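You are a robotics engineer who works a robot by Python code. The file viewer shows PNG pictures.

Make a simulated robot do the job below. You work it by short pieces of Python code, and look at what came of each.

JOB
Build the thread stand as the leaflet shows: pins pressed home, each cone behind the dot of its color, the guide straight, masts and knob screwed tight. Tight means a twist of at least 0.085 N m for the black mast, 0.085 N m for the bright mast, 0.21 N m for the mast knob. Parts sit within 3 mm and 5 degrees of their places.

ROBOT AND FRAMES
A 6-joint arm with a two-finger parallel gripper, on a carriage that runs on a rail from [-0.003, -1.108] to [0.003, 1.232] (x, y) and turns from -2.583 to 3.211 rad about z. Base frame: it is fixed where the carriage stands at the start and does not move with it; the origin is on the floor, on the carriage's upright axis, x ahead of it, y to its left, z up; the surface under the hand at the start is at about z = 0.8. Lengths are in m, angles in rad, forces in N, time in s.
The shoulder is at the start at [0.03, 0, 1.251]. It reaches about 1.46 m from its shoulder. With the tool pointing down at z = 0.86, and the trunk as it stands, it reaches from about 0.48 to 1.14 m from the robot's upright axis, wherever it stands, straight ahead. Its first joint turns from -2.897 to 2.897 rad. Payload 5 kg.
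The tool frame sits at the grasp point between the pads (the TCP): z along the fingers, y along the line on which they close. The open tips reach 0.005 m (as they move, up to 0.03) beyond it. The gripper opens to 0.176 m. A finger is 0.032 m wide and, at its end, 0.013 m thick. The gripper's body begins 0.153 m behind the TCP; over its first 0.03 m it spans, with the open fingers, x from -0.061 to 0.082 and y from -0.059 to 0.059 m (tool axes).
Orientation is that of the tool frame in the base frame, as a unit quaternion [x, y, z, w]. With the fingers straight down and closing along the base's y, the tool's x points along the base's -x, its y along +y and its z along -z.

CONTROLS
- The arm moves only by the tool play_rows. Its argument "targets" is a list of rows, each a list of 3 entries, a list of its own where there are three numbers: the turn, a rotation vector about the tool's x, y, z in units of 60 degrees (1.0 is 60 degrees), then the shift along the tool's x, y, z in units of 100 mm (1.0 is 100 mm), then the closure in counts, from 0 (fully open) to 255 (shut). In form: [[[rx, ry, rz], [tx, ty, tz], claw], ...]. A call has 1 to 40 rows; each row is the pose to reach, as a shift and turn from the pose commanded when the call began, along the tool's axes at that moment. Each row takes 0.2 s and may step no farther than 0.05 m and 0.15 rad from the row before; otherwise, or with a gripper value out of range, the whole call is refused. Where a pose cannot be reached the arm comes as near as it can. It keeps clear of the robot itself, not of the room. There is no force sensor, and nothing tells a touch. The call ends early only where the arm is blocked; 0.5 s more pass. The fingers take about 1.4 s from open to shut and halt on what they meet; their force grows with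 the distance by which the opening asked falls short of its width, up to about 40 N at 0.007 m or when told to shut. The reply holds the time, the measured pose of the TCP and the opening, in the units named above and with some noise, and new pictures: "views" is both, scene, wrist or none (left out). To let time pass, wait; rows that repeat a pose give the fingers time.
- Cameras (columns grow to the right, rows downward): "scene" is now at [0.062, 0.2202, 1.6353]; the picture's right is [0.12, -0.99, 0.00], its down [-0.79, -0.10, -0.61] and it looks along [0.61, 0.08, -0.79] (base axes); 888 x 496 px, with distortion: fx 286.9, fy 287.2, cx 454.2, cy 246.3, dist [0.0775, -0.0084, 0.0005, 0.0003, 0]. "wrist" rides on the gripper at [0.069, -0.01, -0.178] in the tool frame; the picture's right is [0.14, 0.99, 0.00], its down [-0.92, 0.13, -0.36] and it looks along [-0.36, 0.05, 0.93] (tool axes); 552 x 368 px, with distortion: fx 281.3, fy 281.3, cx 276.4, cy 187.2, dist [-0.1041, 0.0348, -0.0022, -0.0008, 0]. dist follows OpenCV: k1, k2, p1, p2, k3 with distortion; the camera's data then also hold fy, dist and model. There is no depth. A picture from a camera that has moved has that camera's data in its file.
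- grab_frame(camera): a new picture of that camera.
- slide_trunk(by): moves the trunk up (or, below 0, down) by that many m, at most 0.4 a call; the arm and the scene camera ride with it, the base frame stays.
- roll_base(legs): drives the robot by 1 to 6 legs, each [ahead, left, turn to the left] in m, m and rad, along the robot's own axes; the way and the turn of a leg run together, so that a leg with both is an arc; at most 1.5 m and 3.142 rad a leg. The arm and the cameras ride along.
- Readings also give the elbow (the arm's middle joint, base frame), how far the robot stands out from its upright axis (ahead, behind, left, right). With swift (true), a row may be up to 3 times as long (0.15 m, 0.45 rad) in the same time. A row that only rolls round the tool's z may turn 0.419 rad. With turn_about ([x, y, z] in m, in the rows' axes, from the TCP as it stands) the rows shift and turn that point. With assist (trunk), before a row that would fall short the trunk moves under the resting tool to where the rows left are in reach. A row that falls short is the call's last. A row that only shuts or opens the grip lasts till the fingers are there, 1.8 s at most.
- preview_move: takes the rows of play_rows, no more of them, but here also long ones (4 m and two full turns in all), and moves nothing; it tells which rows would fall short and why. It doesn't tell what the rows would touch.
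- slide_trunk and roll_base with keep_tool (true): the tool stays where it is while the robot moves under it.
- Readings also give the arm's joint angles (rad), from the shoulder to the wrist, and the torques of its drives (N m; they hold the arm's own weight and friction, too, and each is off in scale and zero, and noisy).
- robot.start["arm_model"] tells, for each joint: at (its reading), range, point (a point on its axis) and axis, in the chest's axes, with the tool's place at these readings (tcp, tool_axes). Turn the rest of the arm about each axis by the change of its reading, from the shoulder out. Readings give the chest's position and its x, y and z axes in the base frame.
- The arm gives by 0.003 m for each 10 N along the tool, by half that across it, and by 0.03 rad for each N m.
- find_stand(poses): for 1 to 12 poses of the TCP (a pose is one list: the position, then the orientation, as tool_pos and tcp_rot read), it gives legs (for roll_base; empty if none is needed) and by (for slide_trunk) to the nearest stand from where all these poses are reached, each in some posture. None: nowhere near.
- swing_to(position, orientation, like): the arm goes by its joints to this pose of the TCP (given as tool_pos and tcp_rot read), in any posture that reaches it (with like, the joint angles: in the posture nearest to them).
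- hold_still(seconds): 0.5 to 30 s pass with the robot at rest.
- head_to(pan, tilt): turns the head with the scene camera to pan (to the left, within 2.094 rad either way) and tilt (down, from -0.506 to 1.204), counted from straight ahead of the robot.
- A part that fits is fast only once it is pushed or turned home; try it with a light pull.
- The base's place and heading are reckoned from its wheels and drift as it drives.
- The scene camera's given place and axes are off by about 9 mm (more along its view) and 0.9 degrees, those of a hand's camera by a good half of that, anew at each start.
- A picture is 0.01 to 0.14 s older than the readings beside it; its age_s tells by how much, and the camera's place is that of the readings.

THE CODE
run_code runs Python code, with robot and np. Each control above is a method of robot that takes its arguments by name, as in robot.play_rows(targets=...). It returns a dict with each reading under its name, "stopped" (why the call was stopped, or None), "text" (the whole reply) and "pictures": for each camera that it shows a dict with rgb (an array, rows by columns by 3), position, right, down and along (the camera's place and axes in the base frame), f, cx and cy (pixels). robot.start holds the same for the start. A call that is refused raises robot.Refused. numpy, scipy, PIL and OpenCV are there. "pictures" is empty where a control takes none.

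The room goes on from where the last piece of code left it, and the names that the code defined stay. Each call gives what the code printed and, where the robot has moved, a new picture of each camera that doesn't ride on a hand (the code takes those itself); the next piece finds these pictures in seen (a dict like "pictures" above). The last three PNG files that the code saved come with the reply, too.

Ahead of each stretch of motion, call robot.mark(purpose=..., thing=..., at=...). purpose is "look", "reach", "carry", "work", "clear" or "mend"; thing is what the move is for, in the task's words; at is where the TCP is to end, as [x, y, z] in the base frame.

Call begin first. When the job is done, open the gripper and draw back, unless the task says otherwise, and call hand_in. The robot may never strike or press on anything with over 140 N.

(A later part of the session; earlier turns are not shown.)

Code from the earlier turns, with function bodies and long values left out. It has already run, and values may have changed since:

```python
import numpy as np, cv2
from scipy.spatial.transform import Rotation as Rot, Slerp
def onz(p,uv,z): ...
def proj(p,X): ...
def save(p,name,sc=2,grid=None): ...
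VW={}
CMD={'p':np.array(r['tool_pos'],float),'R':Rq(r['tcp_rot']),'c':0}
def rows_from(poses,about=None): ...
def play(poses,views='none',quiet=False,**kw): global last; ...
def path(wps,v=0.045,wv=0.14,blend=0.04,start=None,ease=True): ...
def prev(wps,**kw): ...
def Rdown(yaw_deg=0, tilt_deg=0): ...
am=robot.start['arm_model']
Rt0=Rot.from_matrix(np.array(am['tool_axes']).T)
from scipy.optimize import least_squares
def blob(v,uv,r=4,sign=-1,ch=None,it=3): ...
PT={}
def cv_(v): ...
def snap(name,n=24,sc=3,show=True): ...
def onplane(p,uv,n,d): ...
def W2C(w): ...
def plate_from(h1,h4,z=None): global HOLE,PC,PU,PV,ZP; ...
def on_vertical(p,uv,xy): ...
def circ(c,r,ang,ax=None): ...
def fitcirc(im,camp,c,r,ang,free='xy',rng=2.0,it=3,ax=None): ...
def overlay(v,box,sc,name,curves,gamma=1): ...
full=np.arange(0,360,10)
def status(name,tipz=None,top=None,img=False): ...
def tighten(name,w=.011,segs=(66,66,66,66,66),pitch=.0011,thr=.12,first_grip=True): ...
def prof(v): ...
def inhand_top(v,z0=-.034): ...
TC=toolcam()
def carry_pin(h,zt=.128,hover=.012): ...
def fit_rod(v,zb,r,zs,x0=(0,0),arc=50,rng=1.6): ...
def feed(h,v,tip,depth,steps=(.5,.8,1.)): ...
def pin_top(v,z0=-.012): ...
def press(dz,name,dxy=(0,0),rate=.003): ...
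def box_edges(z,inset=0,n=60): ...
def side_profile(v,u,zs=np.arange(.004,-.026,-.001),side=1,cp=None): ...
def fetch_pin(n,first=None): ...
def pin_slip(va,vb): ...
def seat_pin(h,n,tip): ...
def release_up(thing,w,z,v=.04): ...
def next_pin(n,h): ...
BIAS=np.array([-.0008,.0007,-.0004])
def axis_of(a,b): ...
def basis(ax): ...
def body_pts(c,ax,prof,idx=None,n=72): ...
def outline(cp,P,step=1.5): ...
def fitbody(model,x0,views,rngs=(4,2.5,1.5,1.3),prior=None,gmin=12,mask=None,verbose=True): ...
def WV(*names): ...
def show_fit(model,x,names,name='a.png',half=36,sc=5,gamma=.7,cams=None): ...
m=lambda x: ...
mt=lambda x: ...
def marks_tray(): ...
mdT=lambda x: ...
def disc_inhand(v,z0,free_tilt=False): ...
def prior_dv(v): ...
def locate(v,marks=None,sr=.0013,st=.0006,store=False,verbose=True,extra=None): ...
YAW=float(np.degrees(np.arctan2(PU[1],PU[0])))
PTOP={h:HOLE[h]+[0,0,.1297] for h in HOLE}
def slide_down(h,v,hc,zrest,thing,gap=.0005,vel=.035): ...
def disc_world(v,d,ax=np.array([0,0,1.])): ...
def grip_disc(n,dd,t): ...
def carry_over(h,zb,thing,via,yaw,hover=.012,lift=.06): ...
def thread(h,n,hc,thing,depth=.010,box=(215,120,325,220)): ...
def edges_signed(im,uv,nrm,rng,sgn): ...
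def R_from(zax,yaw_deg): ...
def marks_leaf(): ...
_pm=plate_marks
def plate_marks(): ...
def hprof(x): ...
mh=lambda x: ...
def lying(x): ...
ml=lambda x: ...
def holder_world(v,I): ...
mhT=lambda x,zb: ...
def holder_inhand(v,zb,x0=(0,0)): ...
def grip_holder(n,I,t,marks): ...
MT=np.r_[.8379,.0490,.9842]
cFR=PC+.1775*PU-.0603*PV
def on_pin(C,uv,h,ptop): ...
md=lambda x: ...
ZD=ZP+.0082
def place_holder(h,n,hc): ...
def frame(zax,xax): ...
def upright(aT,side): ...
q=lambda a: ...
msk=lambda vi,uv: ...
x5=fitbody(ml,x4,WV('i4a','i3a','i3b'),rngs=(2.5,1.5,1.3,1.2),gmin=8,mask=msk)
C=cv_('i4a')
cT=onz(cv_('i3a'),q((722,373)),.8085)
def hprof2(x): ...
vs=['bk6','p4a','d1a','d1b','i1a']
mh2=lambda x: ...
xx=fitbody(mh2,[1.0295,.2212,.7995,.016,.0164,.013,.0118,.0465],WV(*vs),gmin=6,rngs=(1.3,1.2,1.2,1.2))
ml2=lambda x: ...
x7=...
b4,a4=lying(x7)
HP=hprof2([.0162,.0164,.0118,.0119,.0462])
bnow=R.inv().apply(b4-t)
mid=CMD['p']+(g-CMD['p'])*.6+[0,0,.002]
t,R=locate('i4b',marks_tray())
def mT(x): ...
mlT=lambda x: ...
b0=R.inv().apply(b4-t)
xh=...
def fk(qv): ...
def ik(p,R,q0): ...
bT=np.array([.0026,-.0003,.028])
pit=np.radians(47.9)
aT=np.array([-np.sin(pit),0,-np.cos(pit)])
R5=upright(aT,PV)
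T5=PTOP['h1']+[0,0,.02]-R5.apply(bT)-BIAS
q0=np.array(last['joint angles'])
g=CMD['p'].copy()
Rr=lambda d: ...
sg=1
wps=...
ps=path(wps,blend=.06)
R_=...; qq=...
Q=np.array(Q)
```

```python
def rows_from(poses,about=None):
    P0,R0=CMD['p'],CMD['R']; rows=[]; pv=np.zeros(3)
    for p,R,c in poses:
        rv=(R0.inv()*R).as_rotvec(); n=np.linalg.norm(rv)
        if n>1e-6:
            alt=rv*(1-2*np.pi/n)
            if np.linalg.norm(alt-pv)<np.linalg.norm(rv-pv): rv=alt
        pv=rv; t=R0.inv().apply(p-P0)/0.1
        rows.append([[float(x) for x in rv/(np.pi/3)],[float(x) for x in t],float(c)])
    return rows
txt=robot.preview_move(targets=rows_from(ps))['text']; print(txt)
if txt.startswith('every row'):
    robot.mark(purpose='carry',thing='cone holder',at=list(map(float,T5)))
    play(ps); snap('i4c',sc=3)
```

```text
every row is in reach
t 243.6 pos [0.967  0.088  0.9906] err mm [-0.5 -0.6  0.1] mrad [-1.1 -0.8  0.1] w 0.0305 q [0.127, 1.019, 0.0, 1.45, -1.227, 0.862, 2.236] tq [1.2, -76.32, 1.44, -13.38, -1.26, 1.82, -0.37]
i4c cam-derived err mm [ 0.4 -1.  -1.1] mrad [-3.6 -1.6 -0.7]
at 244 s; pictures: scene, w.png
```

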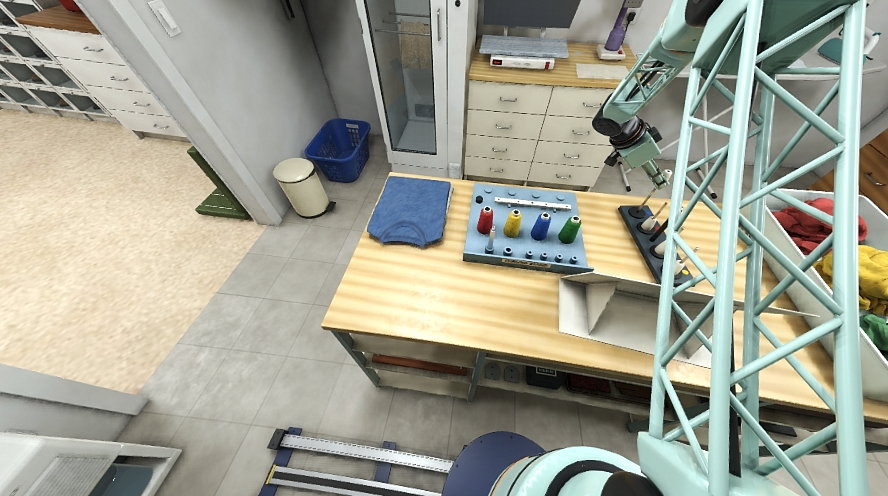

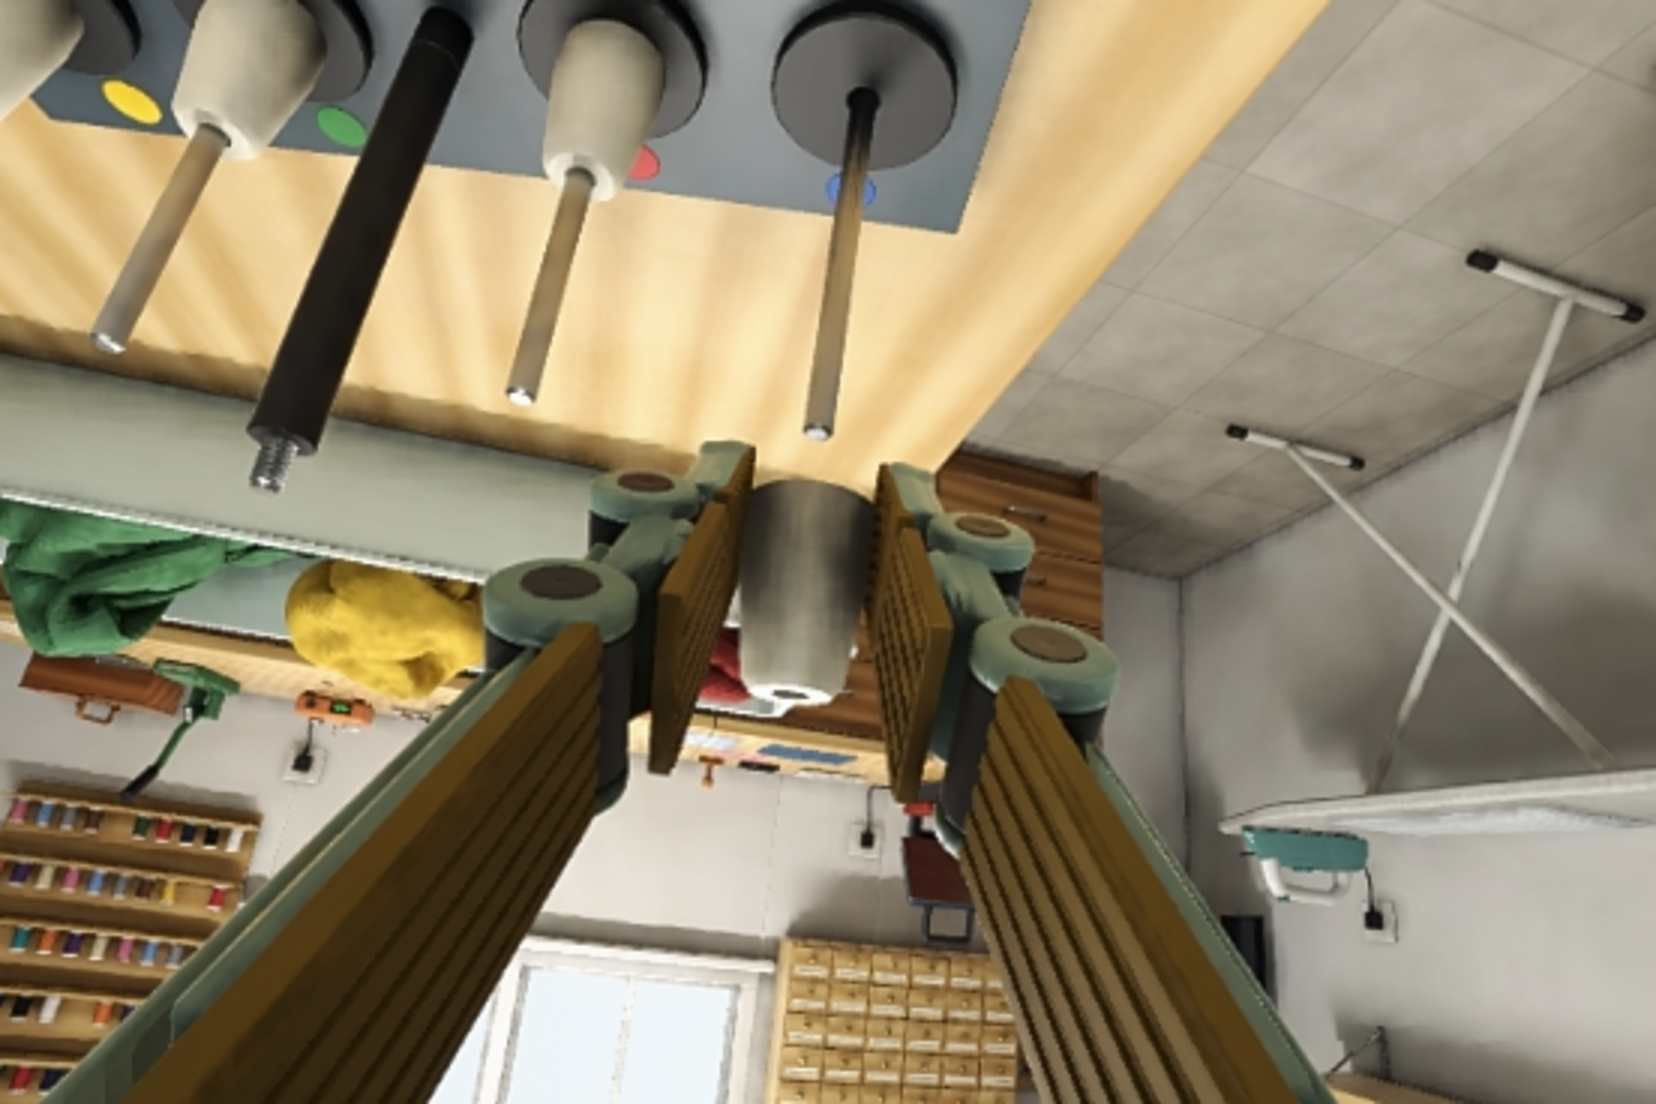

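```python
t,R=locate('i4c',_pm(),extra=[(cFR,q((958,234)),.4),(MT,q((263,487)),.7)]); C=cv_('i4c')
print('mast top',on_vertical(C,q((263,487)),MT[:2])-PC)
for h,a in(('h1',(818,434)),('h2',(520,398)),('h3',(110,347))):
    P_=onplane(C,q(a),PV,(HOLE[h]@PV)+(.0007 if h=='h1' else 0)); print(h,'pin top',np.round((P_-HOLE[h])@np.c_[PU,PV,[0,0,1]]*1e3,2))
for h,a in(('h2',(580,179)),('h3',(211,135))):
    P_=onplane(C,q(a),PV,HOLE[h]@PV); print(h,'holder top',np.round((P_-HOLE[h])@np.c_[PU,PV,[0,0,1]]*1e3,2))
P_=onplane(C,q((862,97)),PV,HOLE['h1']@PV); print('disc top',(P_-HOLE['h1'])@np.c_[PU,PV,[0,0,1]]*1e3)
def ringT(x,r,z,ang):
    b,ax=mT(x); e1=np.cross([0,1,0],ax); e1/=np.linalg.norm(e1); e2=np.cross(ax,e1); a=np.radians(ang)
    return b+ax*z+r*(np.cos(a)[:,None]*e1+np.sin(a)[:,None]*e2)
x0=np.r_[bT,pit/10,0]
overlay('i4c',(235,135,305,245),9,'a.png',[proj(TC,ringT(x0,.0162,0,full)),proj(TC,ringT(x0,.0098,.0462,full)),proj(TC,ringT(x0,.0044,.0462,full)),outline(TC,mlT(x0))[3],proj(C,circ(PTOP['h1'],.0025,full))],.8)
```

```text
i4c ['dg', 'dy'] res 1.48 tool [0.9673 0.0881 0.9893] vs cmd mm [-0.25 -0.54 -1.21] mrad [-1.2 -1.8 -1.7] vs prior [ 0.5 -0.3 -1.  -0.3  0.1  0.2]
mast top [-0.0001 -0.0002  0.1633]
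h1 pin top [ -1.92   0.7  129.72]
h2 pin top [  1.43   0.   130.11]
h3 pin top [  1.29  -0.   130.04]
h2 holder top [ 0.39  0.   55.66]
h3 holder top [-0.56 -0.   55.27]
disc top [-1.2728 -0.      6.1639]
at 244 s; pictures: a.png
```

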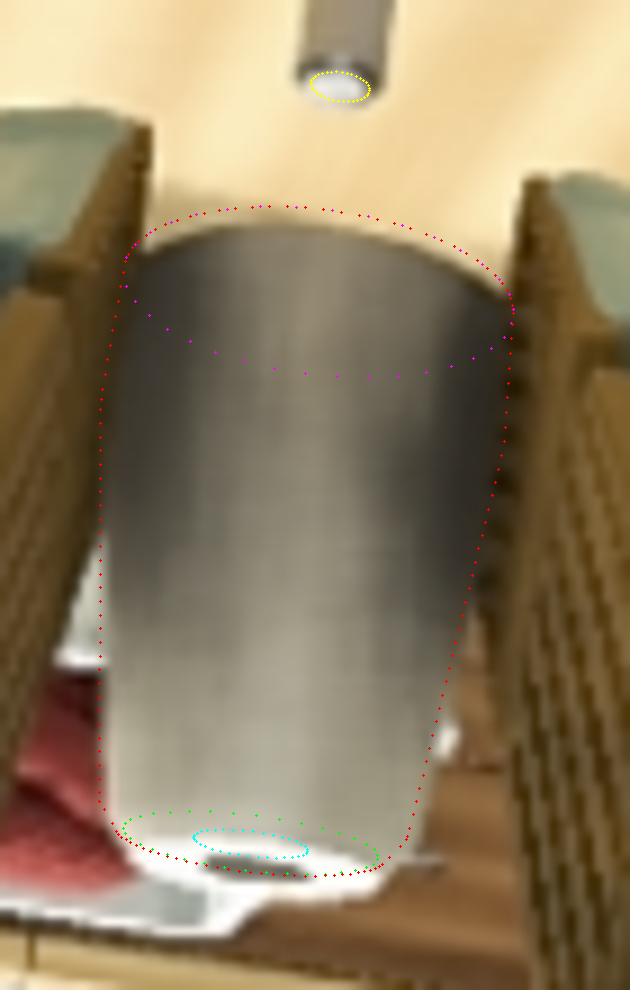

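```python
PTOP['h1']=HOLE['h1']-.0019*PU+.0007*PV+[0,0,.1297]
bT2=bT+aT*.0017+np.array([0,.0001,0]); print('err',(PTOP['h1']-t-R.apply(bT2))@np.c_[PU,PV,[0,0,1]]*1e3,'axis',R.apply(aT))
ps=feed(PTOP['h1'],'i4c',bT2,.012,(.25,.5,.65,.8,.9,1.))
robot.mark(purpose='carry',thing='cone holder',at=list(map(float,ps[-1][0])))
play(ps); snap('i4d',n=12,sc=2); t,R=locate('i4d',_pm()); print('on pin',(PTOP['h1']-t-R.apply(bT2))@np.c_[PU,PV,[0,0,1]]*1e3)
x0=np.r_[bT2,pit/10,0]
overlay('i4d',(235,100,305,245),7,'a.png',[proj(TC,ringT(x0,.0162,0,full)),proj(TC,ringT(x0,.0044,.047,full)),proj(cv_('i4d'),circ(PTOP['h1']-[0,0,.02],.004,full))],.8)
```

```text
err [ -0.5478   1.3365 -20.9216] axis [-0.0018  0.0012  1.    ]
t 245.1 pos [0.9665 0.089  0.9588] err mm [-0.3 -0.9  1.2] mrad [-3.9  1.5 -1.1] w 0.0305 q [0.126, 1.058, 0.0, 1.447, -1.251, 0.853, 2.276] tq [0.78, -78.29, 1.22, -11.43, -0.99, 1.7, -0.37]
i4d cam-derived err mm [-0.7 -0.2 -1. ] mrad [-3.4  0.5 -2. ]
i4d ['dg', 'dy'] res 0.09 tool [0.9666 0.0901 0.9563] vs cmd mm [-0.25  0.25 -1.29] mrad [-2.5  0.4 -2.6] vs prior [ 0.5 -0.3 -0.7  0.1  0.6 -0.5]
on pin [-0.0638 -0.7597 12.065 ]
at 245 s; pictures: scene, w.png, a.png
```

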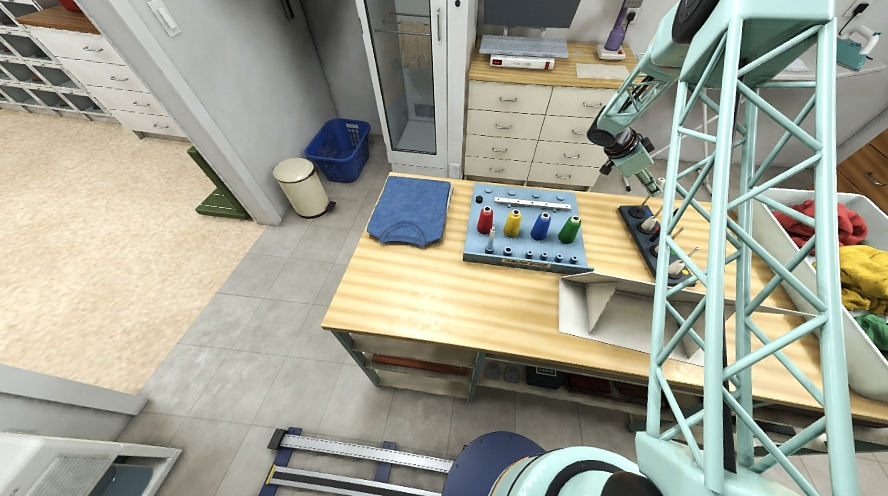

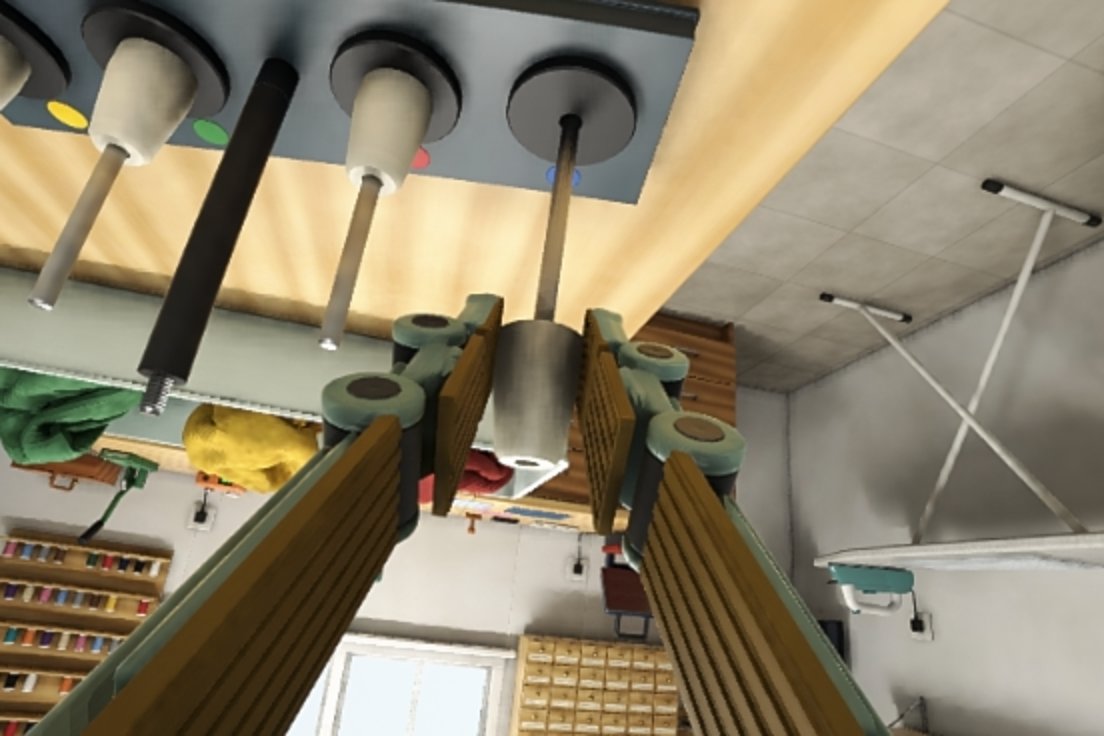

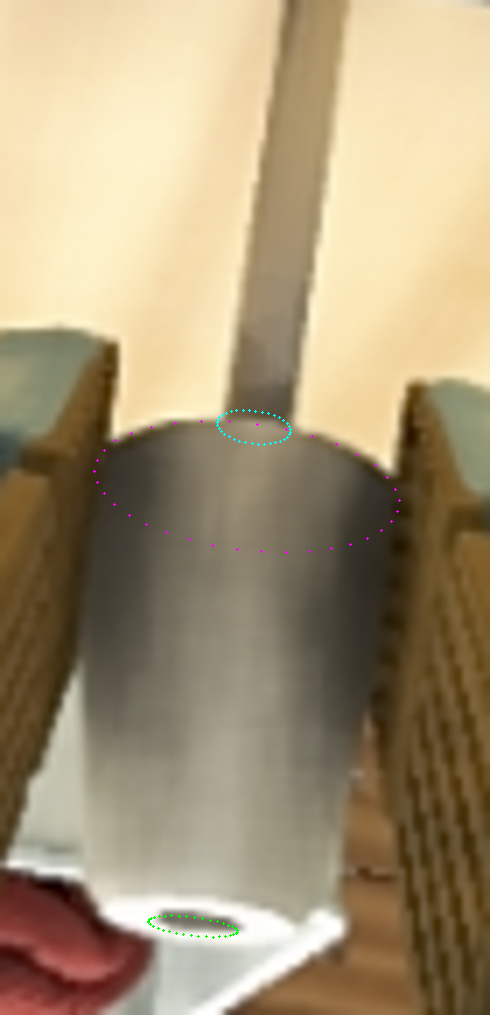

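```python
import inspect
slide_down('h1','i4d',bT2,ZD,'cone holder',gap=0.013,vel=.03)
snap('i4e',n=12,sc=2); t,R=locate('i4e'); print('foot',t+R.apply(bT2), HOLE['h1'])
print(last['joint torques'])
```

```text
t 246.7 pos [0.9675 0.0894 0.8609] err mm [-1.3  0.7 -0.3] mrad [-1.1 -0.8  0.1] w 0.0305 q [0.126, 1.178, 0.0, 1.401, -1.318, 0.831, 2.374] tq [2.22, -79.25, 0.86, -11.82, -0.86, 2.15, -0.36]
i4e cam-derived err mm [-1.  -0.3  0. ] mrad [-4.  -1.3 -1.8]
i4e ['dg'] res 0.04 tool [0.9667 0.0896 0.86  ] vs cmd mm [-2.12  0.9  -1.17] mrad [-1.7 -1.3 -2. ] vs prior [ 0.1  0.1 -0.8 -1.1  0.5 -0.1]
foot [0.9695 0.0707 0.8411] [0.9713 0.0701 0.8197]
[2.22, -79.25, 0.86, -11.82, -0.86, 2.15, -0.36]
at 247 s; pictures: scene, w.png
```

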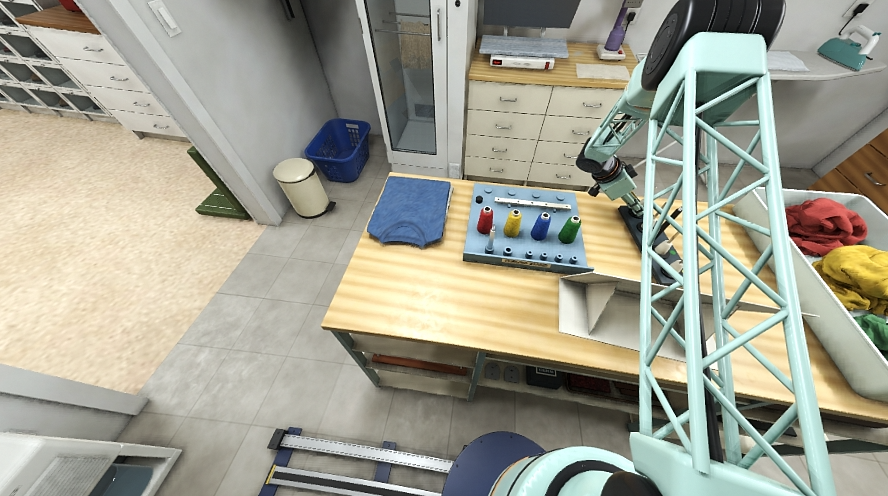

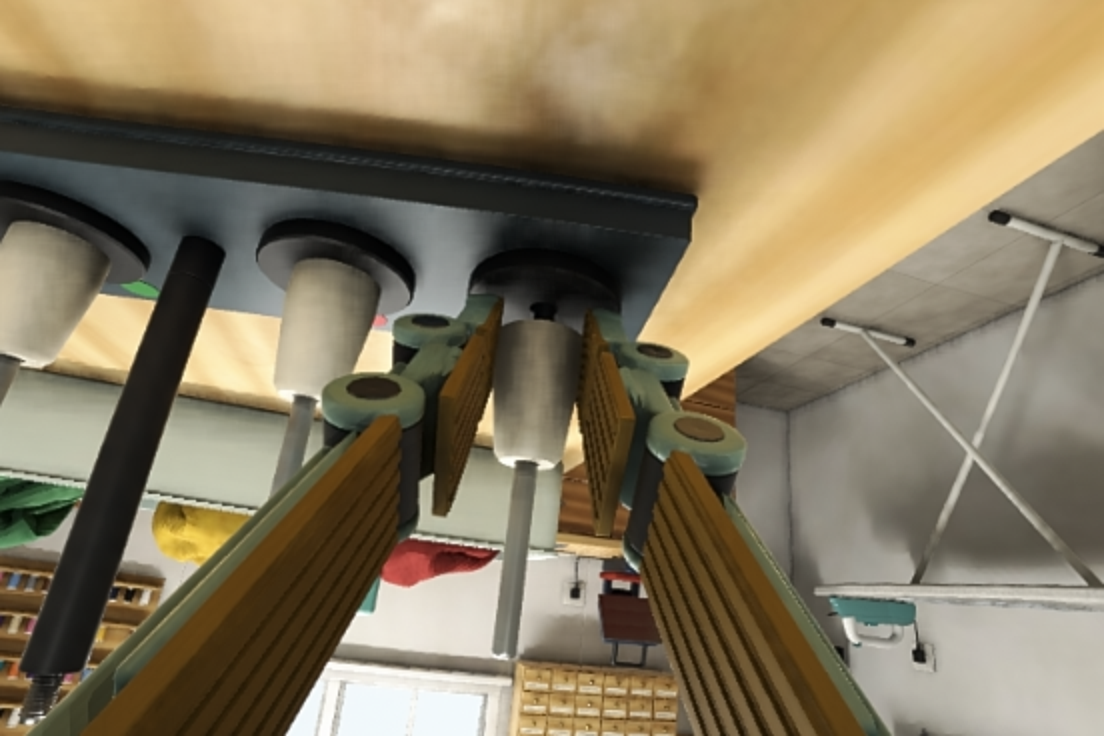

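```python
robot.mark(purpose='clear',thing='cone holder',at=list(map(float,CMD['p'])))
play([(CMD['p'],CMD['R'],W2C(.048))])
snap('i4f',n=16,sc=2,show=False); t,R=locate('i4f')
cs=[]
for h in HOLE:
    cs+= [proj(cv_('i4f'),circ(np.r_[HOLE[h][:2],ZP+.0555],.011,full)), proj(cv_('i4f'),circ(np.r_[HOLE[h][:2],ZD],.015,full)),proj(cv_('i4f'),circ(PTOP[h],.004,full))]
overlay('i4f',(0,60,368,368),3,'a.png',cs,.8)
```

```text
t 247.5 pos [0.9675 0.0893 0.8609] err mm [-1.3  0.6 -0.3] mrad [-1.1 -0.8  0.1] w 0.0479 q [0.127, 1.178, 0.0, 1.401, -1.319, 0.831, 2.374] tq [1.3, -78.26, 0.7, -11.78, -0.89, 2.03, -0.37]
i4f cam-derived err mm [-1.2 -0.3  0. ] mrad [-3.6 -1.4 -1.4]
i4f ['dg'] res 0.04 tool [0.9668 0.0895 0.86  ] vs cmd mm [-2.07  0.82 -1.22] mrad [-1.5 -1.4 -1.8] vs prior [ 0.2 -0.  -0.8 -1.   0.5 -0.2]
at 248 s; pictures: scene, a.png
```

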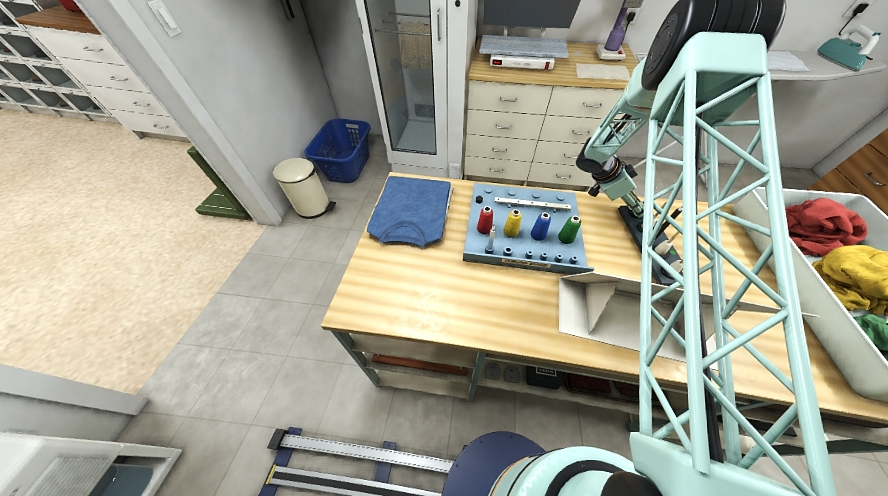

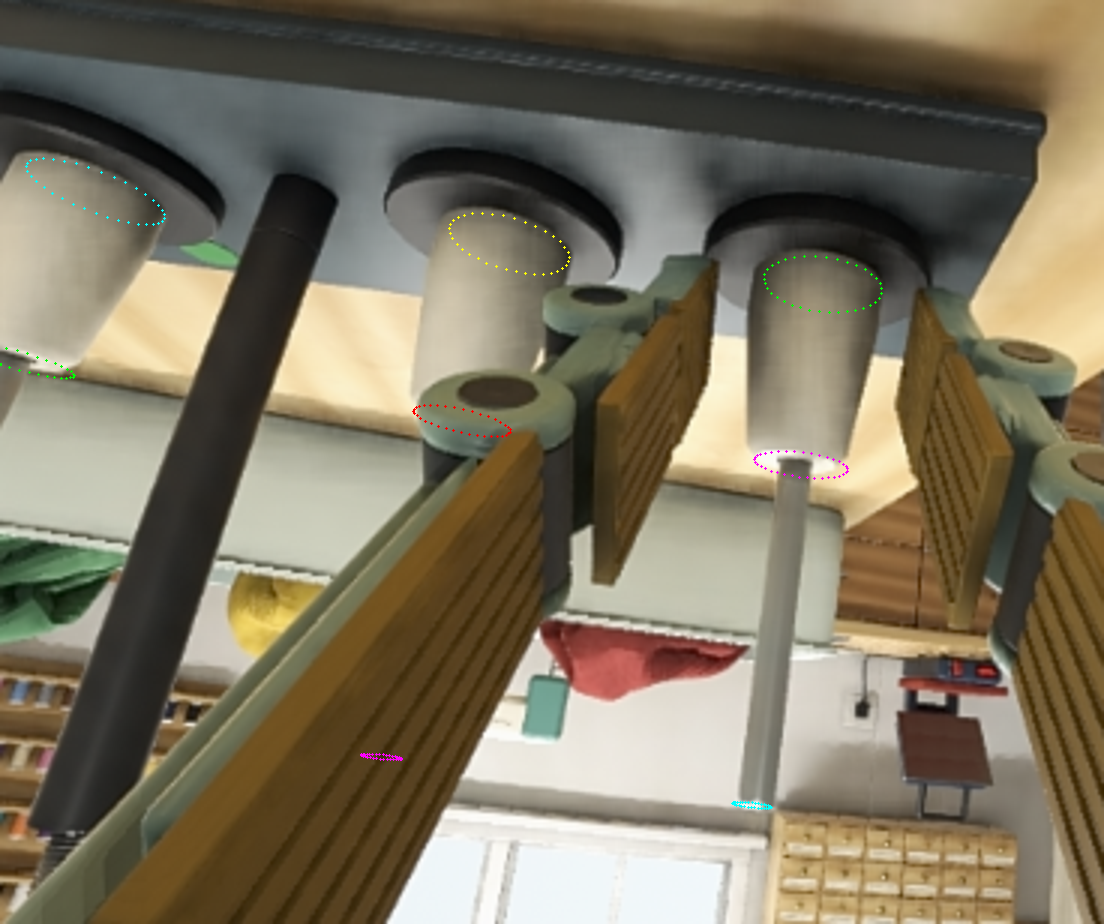

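```python
save(VW['i4a'],'a.png',2); save(VW['i2a'],'b.png',2); save(VW['bk1'],'c.png',2)
```

```text
at 248 s; pictures: a.png, b.png, c.png
```

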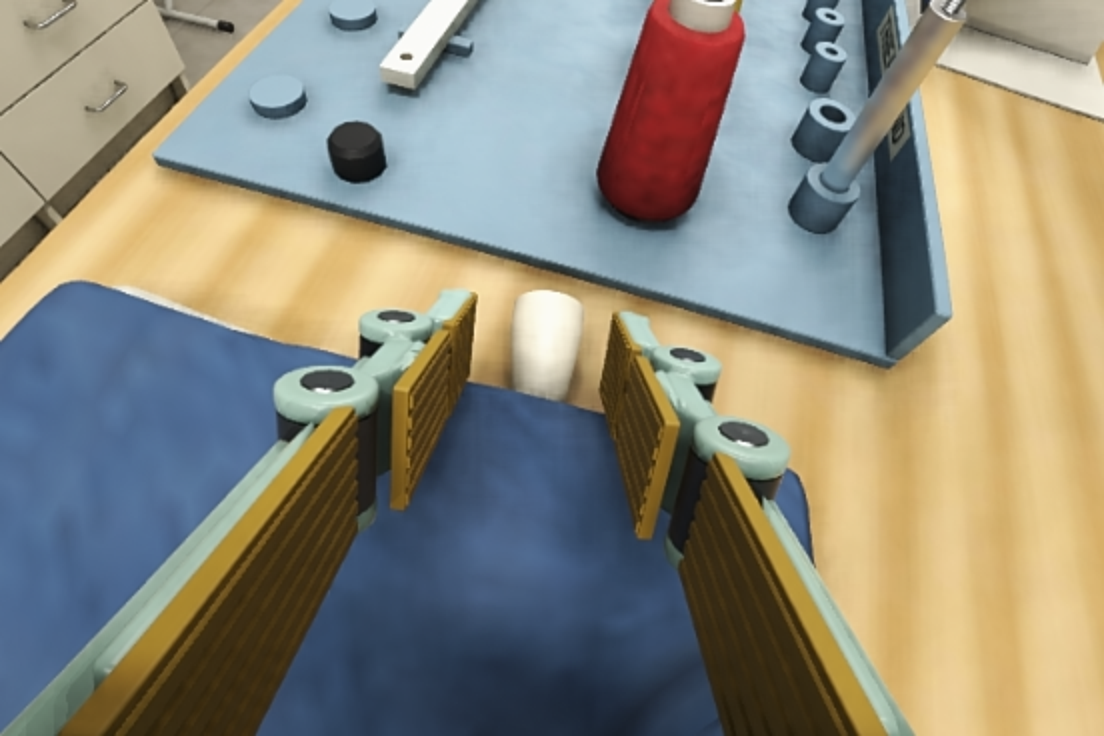

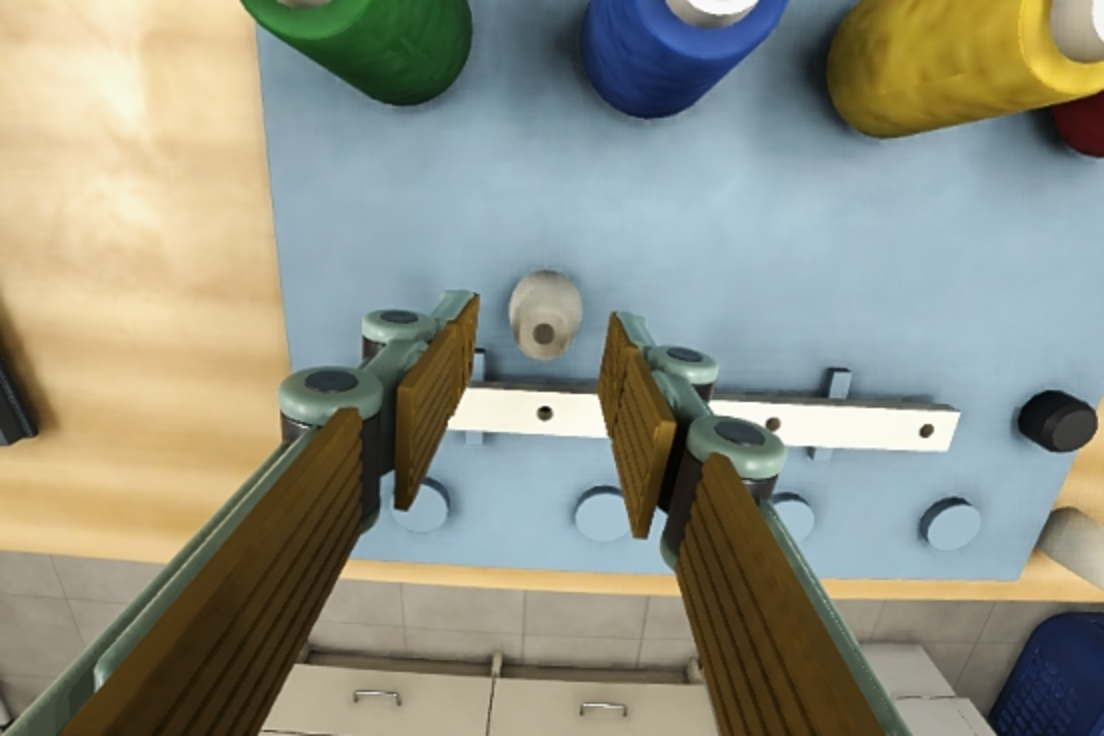

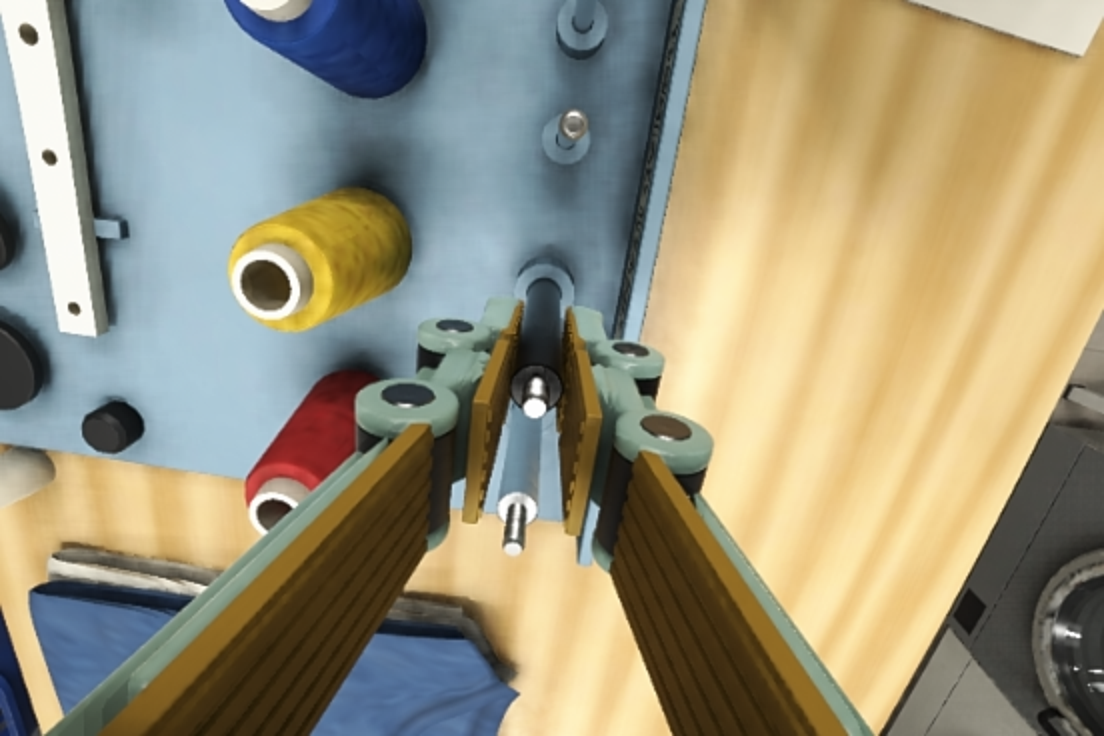

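```python
Z=np.array([0,0,1.])
def conem(x):  # x,y, r_bot,z_bot,r_top,z_top
    return body_pts(np.array([x[0],x[1],0]),Z,[(x[2],x[3]),(x[4],x[5])])
def inimg(v,P):
    try:
        uv=proj(cv_(v),P); c=cv_(v); 
        ok=((P-c['position'])@c['along']>0.05).all()
        return ok and (uv[:,0]>0).all() and (uv[:,0]<551).all() and (uv[:,1]>0).all() and (uv[:,1]<367).all()
    except Exception as e: return False
CONE={'green':(0.8064,0.3452),'blue':(0.8067,0.4451),'yellow':(0.8072,0.5452),'red':(0.8075,0.6452)}
for n,c in CONE.items():
    P=conem([*c,.027,.812,.02,.91])
    print(n,[v for v in VW if VW[v]['rgb'].shape[1]==552 and inimg(v,P)])
def tiles(n,names,x,name,half=70,sc=3):
    return show_fit(conem,x,names,name,half=half,sc=sc)
x0=[*CONE['red'],.027,.812,.02,.91]
tiles('red',['i4a','i4b','tray'],x0,'a.png')
x0=[*CONE['yellow'],.027,.812,.02,.91]
tiles('y',['bk1','bk0','tray'],x0,'b.png')
```

```text
green ['roll', 'tray', 'bk2', 'bk3', 'bk4', 'bk5', 'bk8', 'bk10a', 'bk11a', 'bk12a', 'bk13a', 'bk13b', 'bk15a', 'bk16a', 'p4a', 'p4b', 'p4c', 'p4d', 'p4i', 'p4j', 'p4k', 'p3c', 'p3c2', 'p3d', 'd2a', 'd4c', 'd3c', 'd3d', 'i2c', 'i3c', 'i3d']
blue ['roll', 'tray', 'bk2', 'bk3', 'bk4', 'bk5', 'p4a', 'p4b', 'p4i', 'p4j', 'p4k']
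yellow ['roll', 'tray', 'bk0', 'bk1', 'p4a']
red ['tray', 'bk0', 'bk1']
at 248 s; pictures: a.png, t.png, b.png
```

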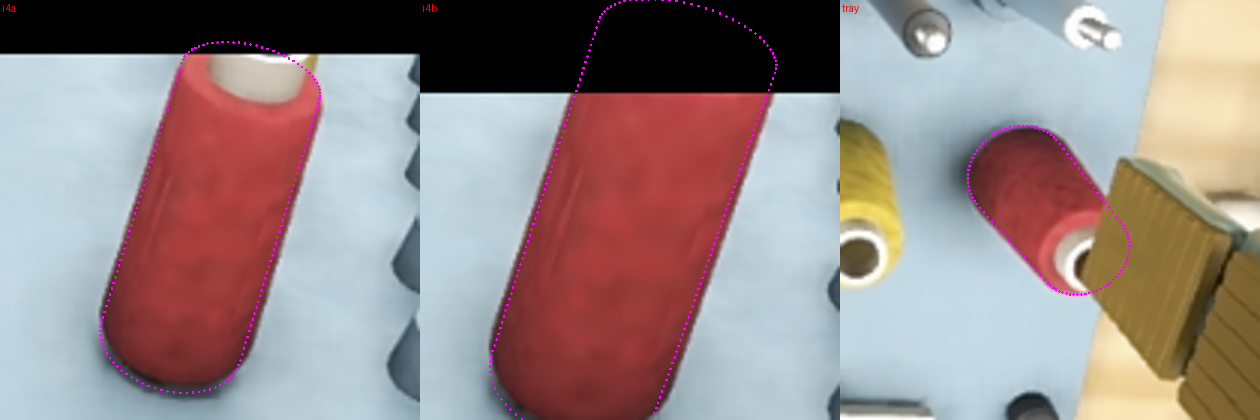

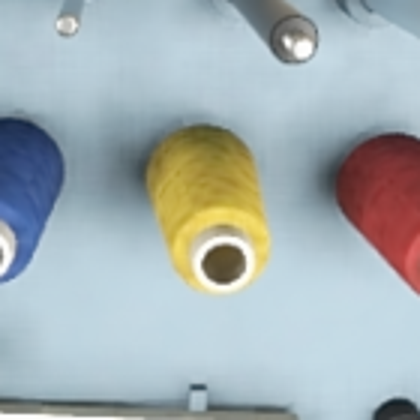

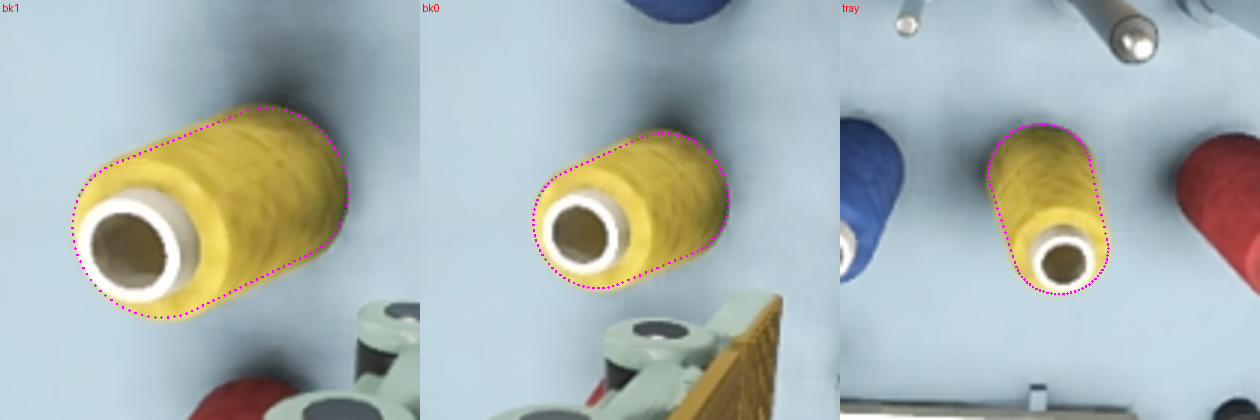

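```python
xy=fitbody(conem,[*CONE['yellow'],.028,.815,.02,.91],WV('bk1','bk0','tray','p4a'))
xg=fitbody(conem,[*CONE['green'],.028,.815,.02,.91],WV('d2a','p4b','p4a','tray'))
xb=fitbody(conem,[*CONE['blue'],.028,.815,.02,.91],WV('p4b','p4a','tray','bk2'))
xr=fitbody(lambda x:conem([*x,*xy[2:]]),CONE['red'],WV('i4a','i4b','tray'),mask=lambda vi,uv:(uv[:,1]>20)&((vi<2)|(uv[:,0]<proj(cv_('tray'),np.array([*CONE['red'],.87])).ravel()[0])))
show_fit(conem,xg,['d2a','p4b','d1a'],'a.png',half=70,sc=3)
show_fit(conem,[*xr,*xy[2:]],['i4a','i4b','bk1'],'b.png',half=70,sc=3)
for v in('bk1','bk0'):
    for r in(.009,.013):
        print(v,fitcirc(VW[v]['rgb'],cv_(v),np.array([*xy[:2],.921]),r,full,'xyr'))
```

```text
fit [0.8069 0.5452 0.0287 0.8191 0.0213 0.908 ] med res 0.13 n 463
fit [0.8062 0.3453 0.029  0.8201 0.0215 0.9058] med res 0.23 n 472
fit [0.8065 0.4454 0.0288 0.819  0.0213 0.9073] med res 0.32 n 480
fit [0.8073 0.6457] med res 0.16 n 318
bk1 (array([0.8073, 0.5455, 0.921 ]), np.float64(0.009307852809736259), 0.07024272443962992)
bk1 (array([0.8073, 0.5455, 0.921 ]), np.float64(0.012610993631799393), 0.09026684654047426)
bk0 (array([0.8071, 0.5454, 0.921 ]), np.float64(0.009263217285695003), 0.09298470285592375)
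bk0 (array([0.807 , 0.5454, 0.921 ]), np.float64(0.012623055842917659), 0.12638459571825011)
at 248 s; pictures: a.png, t.png, b.png
```

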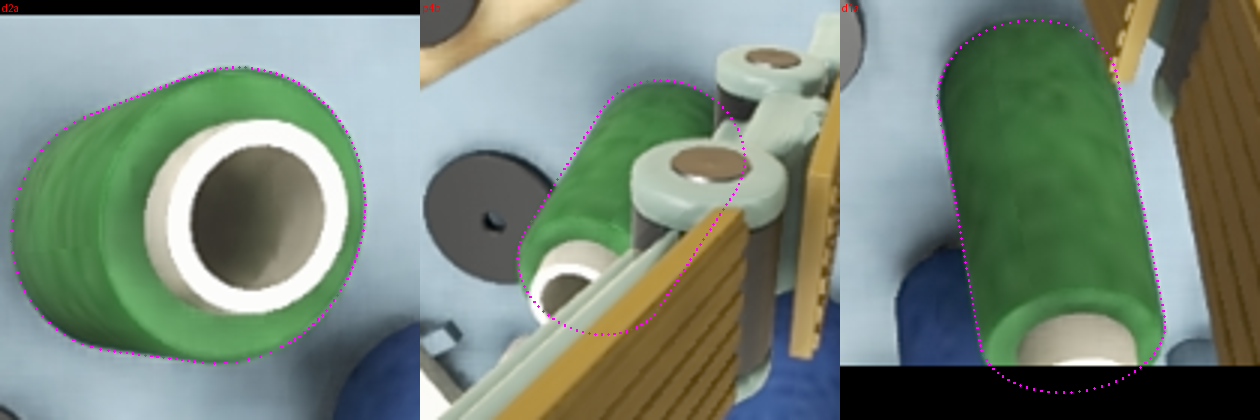

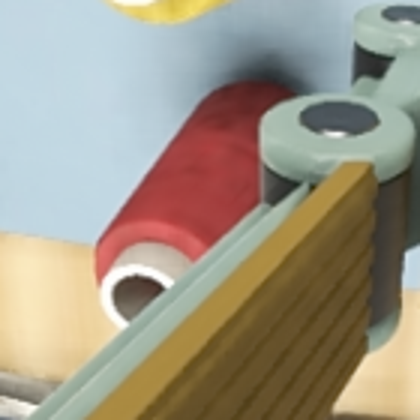

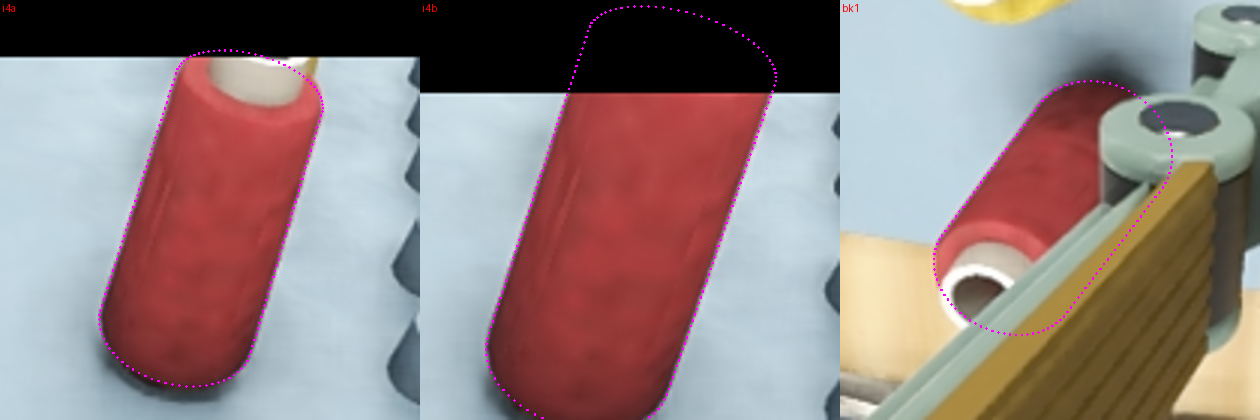

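```python
CONE={'green':xg[:2].copy(),'blue':xb[:2].copy(),'yellow':xy[:2].copy(),'red':xr.copy()}
CPROF=[(.0288,.0105),(.0213,.0995)]  # above foot
ZG=0.910
p0=CMD['p'].copy(); R0=CMD['R']; zt=R0.apply([0,0,1])
g=np.r_[CONE['green'],ZG]-BIAS
Rm=Slerp([0,1],Rot.concatenate([R0,Rdown(YAW)]))
wps=[(p0-zt*.075,R0,W2C(.052)),(np.array([.87,.27,.99]),Rm([.68])[0],W2C(.066)),(g+[0,0,.07],Rdown(YAW),W2C(.066)),(g,None,None)]
prev(wps,blend=.04)
ps=path(wps,blend=.04)
for p,R,c in ps: print(np.round(p,3),'tip',np.round(p+R.apply([0,0,.03]),3),'cam',np.round(p+R.apply([.069,-.01,-.178]),3))
```

```text
17 every row is in reach
[0.966 0.106 0.877] tip [0.97  0.084 0.857] cam [0.929 0.281 0.945]
[0.959 0.138 0.905] tip [0.962 0.116 0.885] cam [0.921 0.313 0.974]
[0.95  0.156 0.918] tip [0.955 0.135 0.897] cam [0.9   0.324 0.995]
[0.941 0.17  0.928] tip [0.947 0.151 0.906] cam [0.877 0.328 1.015]
[0.931 0.185 0.937] tip [0.937 0.167 0.914] cam [0.854 0.331 1.034]
[0.92  0.199 0.946] tip [0.927 0.183 0.922] cam [0.834 0.331 1.054]
[0.91  0.214 0.955] tip [0.917 0.2   0.93 ] cam [0.816 0.331 1.074]
[0.9   0.228 0.964] tip [0.907 0.216 0.938] cam [0.8   0.329 1.093]
[0.889 0.243 0.973] tip [0.896 0.233 0.946] cam [0.787 0.326 1.112]
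[0.879 0.257 0.98 ] tip [0.885 0.249 0.952] cam [0.776 0.323 1.128]
[0.867 0.273 0.985] tip [0.873 0.266 0.956] cam [0.767 0.32  1.141]
[0.853 0.291 0.987] tip [0.857 0.286 0.957] cam [0.758 0.32  1.15 ]
[0.837 0.309 0.985] tip [0.84  0.306 0.955] cam [0.75  0.32  1.154]
[0.823 0.326 0.982] tip [0.824 0.325 0.952] cam [0.745 0.321 1.156]
[0.812 0.338 0.972] tip [0.812 0.338 0.942] cam [0.746 0.318 1.15 ]
[0.807 0.345 0.93 ] tip [0.807 0.345 0.9  ] cam [0.74  0.324 1.108]
[0.807 0.345 0.91 ] tip [0.807 0.345 0.88 ] cam [0.74  0.324 1.088]
at 248 s; pictures: scene
```

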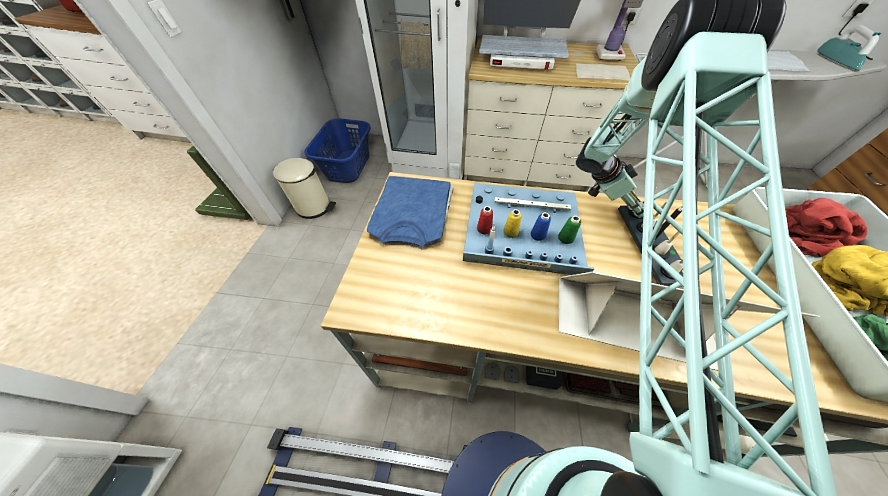

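```python
robot.mark(purpose='clear',thing='cone holder',at=list(map(float,p0-zt*.075)))
wps=[(p0-zt*.075,R0,W2C(.052)),(np.array([.865,.275,1.0]),Rm([.72])[0],W2C(.066)),(g+[0,0,.085],Rdown(YAW),W2C(.066)),(g+[0,0,.04],None,None)]
ps=path(wps,blend=.03)
ps+= [(g+[0,0,dz],Rdown(YAW),W2C(.066)) for dz in(.022,.008,0)]
robot.mark(purpose='reach',thing='green cone',at=list(map(float,g)))
play(ps)
snap('cga',n=12,sc=2)
def cone_top_in_hand(v,z0=-.011):
    im=VW[v]['rgb']; c=np.array([0,0,z0])
    def f(c):
        a=fitcirc(im,TC,c.copy(),.0093,full,'xyr'); b=fitcirc(im,TC,a[0].copy(),.0126,full,'xyr'); return a,b
    return f(c)
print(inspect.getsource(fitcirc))
overlay('cga',(200,110,350,260),6,'a.png',[proj(TC,circ(np.array([0,0,-.011]),r,full)) for r in(.0093,.0126)],.8)
```

```text
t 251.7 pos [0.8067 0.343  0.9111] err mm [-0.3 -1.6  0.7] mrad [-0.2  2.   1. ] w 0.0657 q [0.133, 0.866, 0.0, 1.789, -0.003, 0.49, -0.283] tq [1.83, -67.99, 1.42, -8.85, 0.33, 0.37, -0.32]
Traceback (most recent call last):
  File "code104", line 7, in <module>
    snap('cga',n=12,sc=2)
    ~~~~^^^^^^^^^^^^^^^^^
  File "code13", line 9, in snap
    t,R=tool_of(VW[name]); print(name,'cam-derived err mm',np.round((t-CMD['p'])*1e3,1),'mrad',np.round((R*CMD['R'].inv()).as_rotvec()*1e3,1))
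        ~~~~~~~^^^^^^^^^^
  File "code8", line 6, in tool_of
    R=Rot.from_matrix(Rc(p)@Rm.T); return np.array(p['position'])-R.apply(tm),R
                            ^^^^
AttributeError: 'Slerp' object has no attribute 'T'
at 252 s; pictures: scene
```

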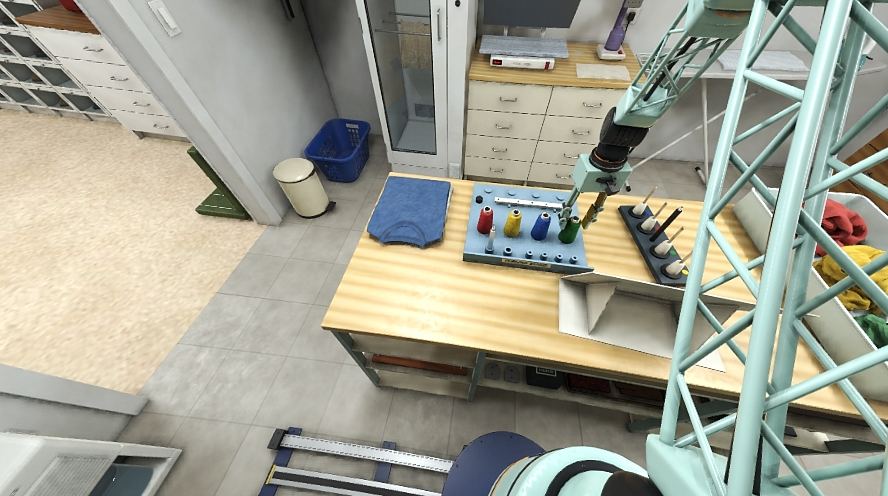

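```python
import linecache
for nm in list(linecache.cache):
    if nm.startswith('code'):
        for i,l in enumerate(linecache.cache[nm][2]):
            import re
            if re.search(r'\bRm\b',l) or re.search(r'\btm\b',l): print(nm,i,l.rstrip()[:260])
# which globals do my helpers use?
import types
G_=set()
def names(co):
    s=set(co.co_names)
    for c in co.co_consts:
        if isinstance(c,types.CodeType): s|=names(c)
    return s
for k,f in list(globals().items()):
    if isinstance(f,types.FunctionType) and f.__code__.co_filename.startswith('code'): G_|={n for n in names(f.__code__) if n in globals() and not callable(globals()[n]) and not isinstance(globals()[n],types.ModuleType)}
print(sorted(G_))
```

```text
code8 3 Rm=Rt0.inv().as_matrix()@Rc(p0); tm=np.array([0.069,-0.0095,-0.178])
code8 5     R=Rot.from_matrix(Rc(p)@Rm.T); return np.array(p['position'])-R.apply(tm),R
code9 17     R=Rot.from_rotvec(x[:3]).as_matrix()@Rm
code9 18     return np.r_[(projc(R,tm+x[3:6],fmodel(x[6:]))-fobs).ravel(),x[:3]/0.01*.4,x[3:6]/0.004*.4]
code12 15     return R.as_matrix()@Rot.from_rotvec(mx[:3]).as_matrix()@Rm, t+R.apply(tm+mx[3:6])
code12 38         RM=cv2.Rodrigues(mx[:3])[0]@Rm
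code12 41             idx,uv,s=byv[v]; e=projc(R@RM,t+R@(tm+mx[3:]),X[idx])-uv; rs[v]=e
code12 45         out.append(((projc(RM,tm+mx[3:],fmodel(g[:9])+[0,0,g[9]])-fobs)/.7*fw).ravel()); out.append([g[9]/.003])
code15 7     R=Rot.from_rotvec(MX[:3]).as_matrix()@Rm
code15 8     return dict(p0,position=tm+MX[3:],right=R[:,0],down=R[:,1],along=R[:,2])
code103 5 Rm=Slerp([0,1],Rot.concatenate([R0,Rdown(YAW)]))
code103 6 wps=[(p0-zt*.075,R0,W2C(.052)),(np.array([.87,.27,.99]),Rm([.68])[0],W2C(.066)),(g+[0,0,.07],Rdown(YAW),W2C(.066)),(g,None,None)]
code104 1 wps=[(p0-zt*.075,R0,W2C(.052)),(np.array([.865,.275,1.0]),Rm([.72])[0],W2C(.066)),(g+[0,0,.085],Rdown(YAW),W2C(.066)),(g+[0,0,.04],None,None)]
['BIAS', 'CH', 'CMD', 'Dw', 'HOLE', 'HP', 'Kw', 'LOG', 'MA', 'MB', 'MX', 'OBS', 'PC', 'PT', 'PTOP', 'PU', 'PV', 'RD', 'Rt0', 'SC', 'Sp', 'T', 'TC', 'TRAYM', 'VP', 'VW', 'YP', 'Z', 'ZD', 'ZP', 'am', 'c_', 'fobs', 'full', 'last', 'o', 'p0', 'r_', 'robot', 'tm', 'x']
at 252 s; pictures: none, as the robot has not moved
```

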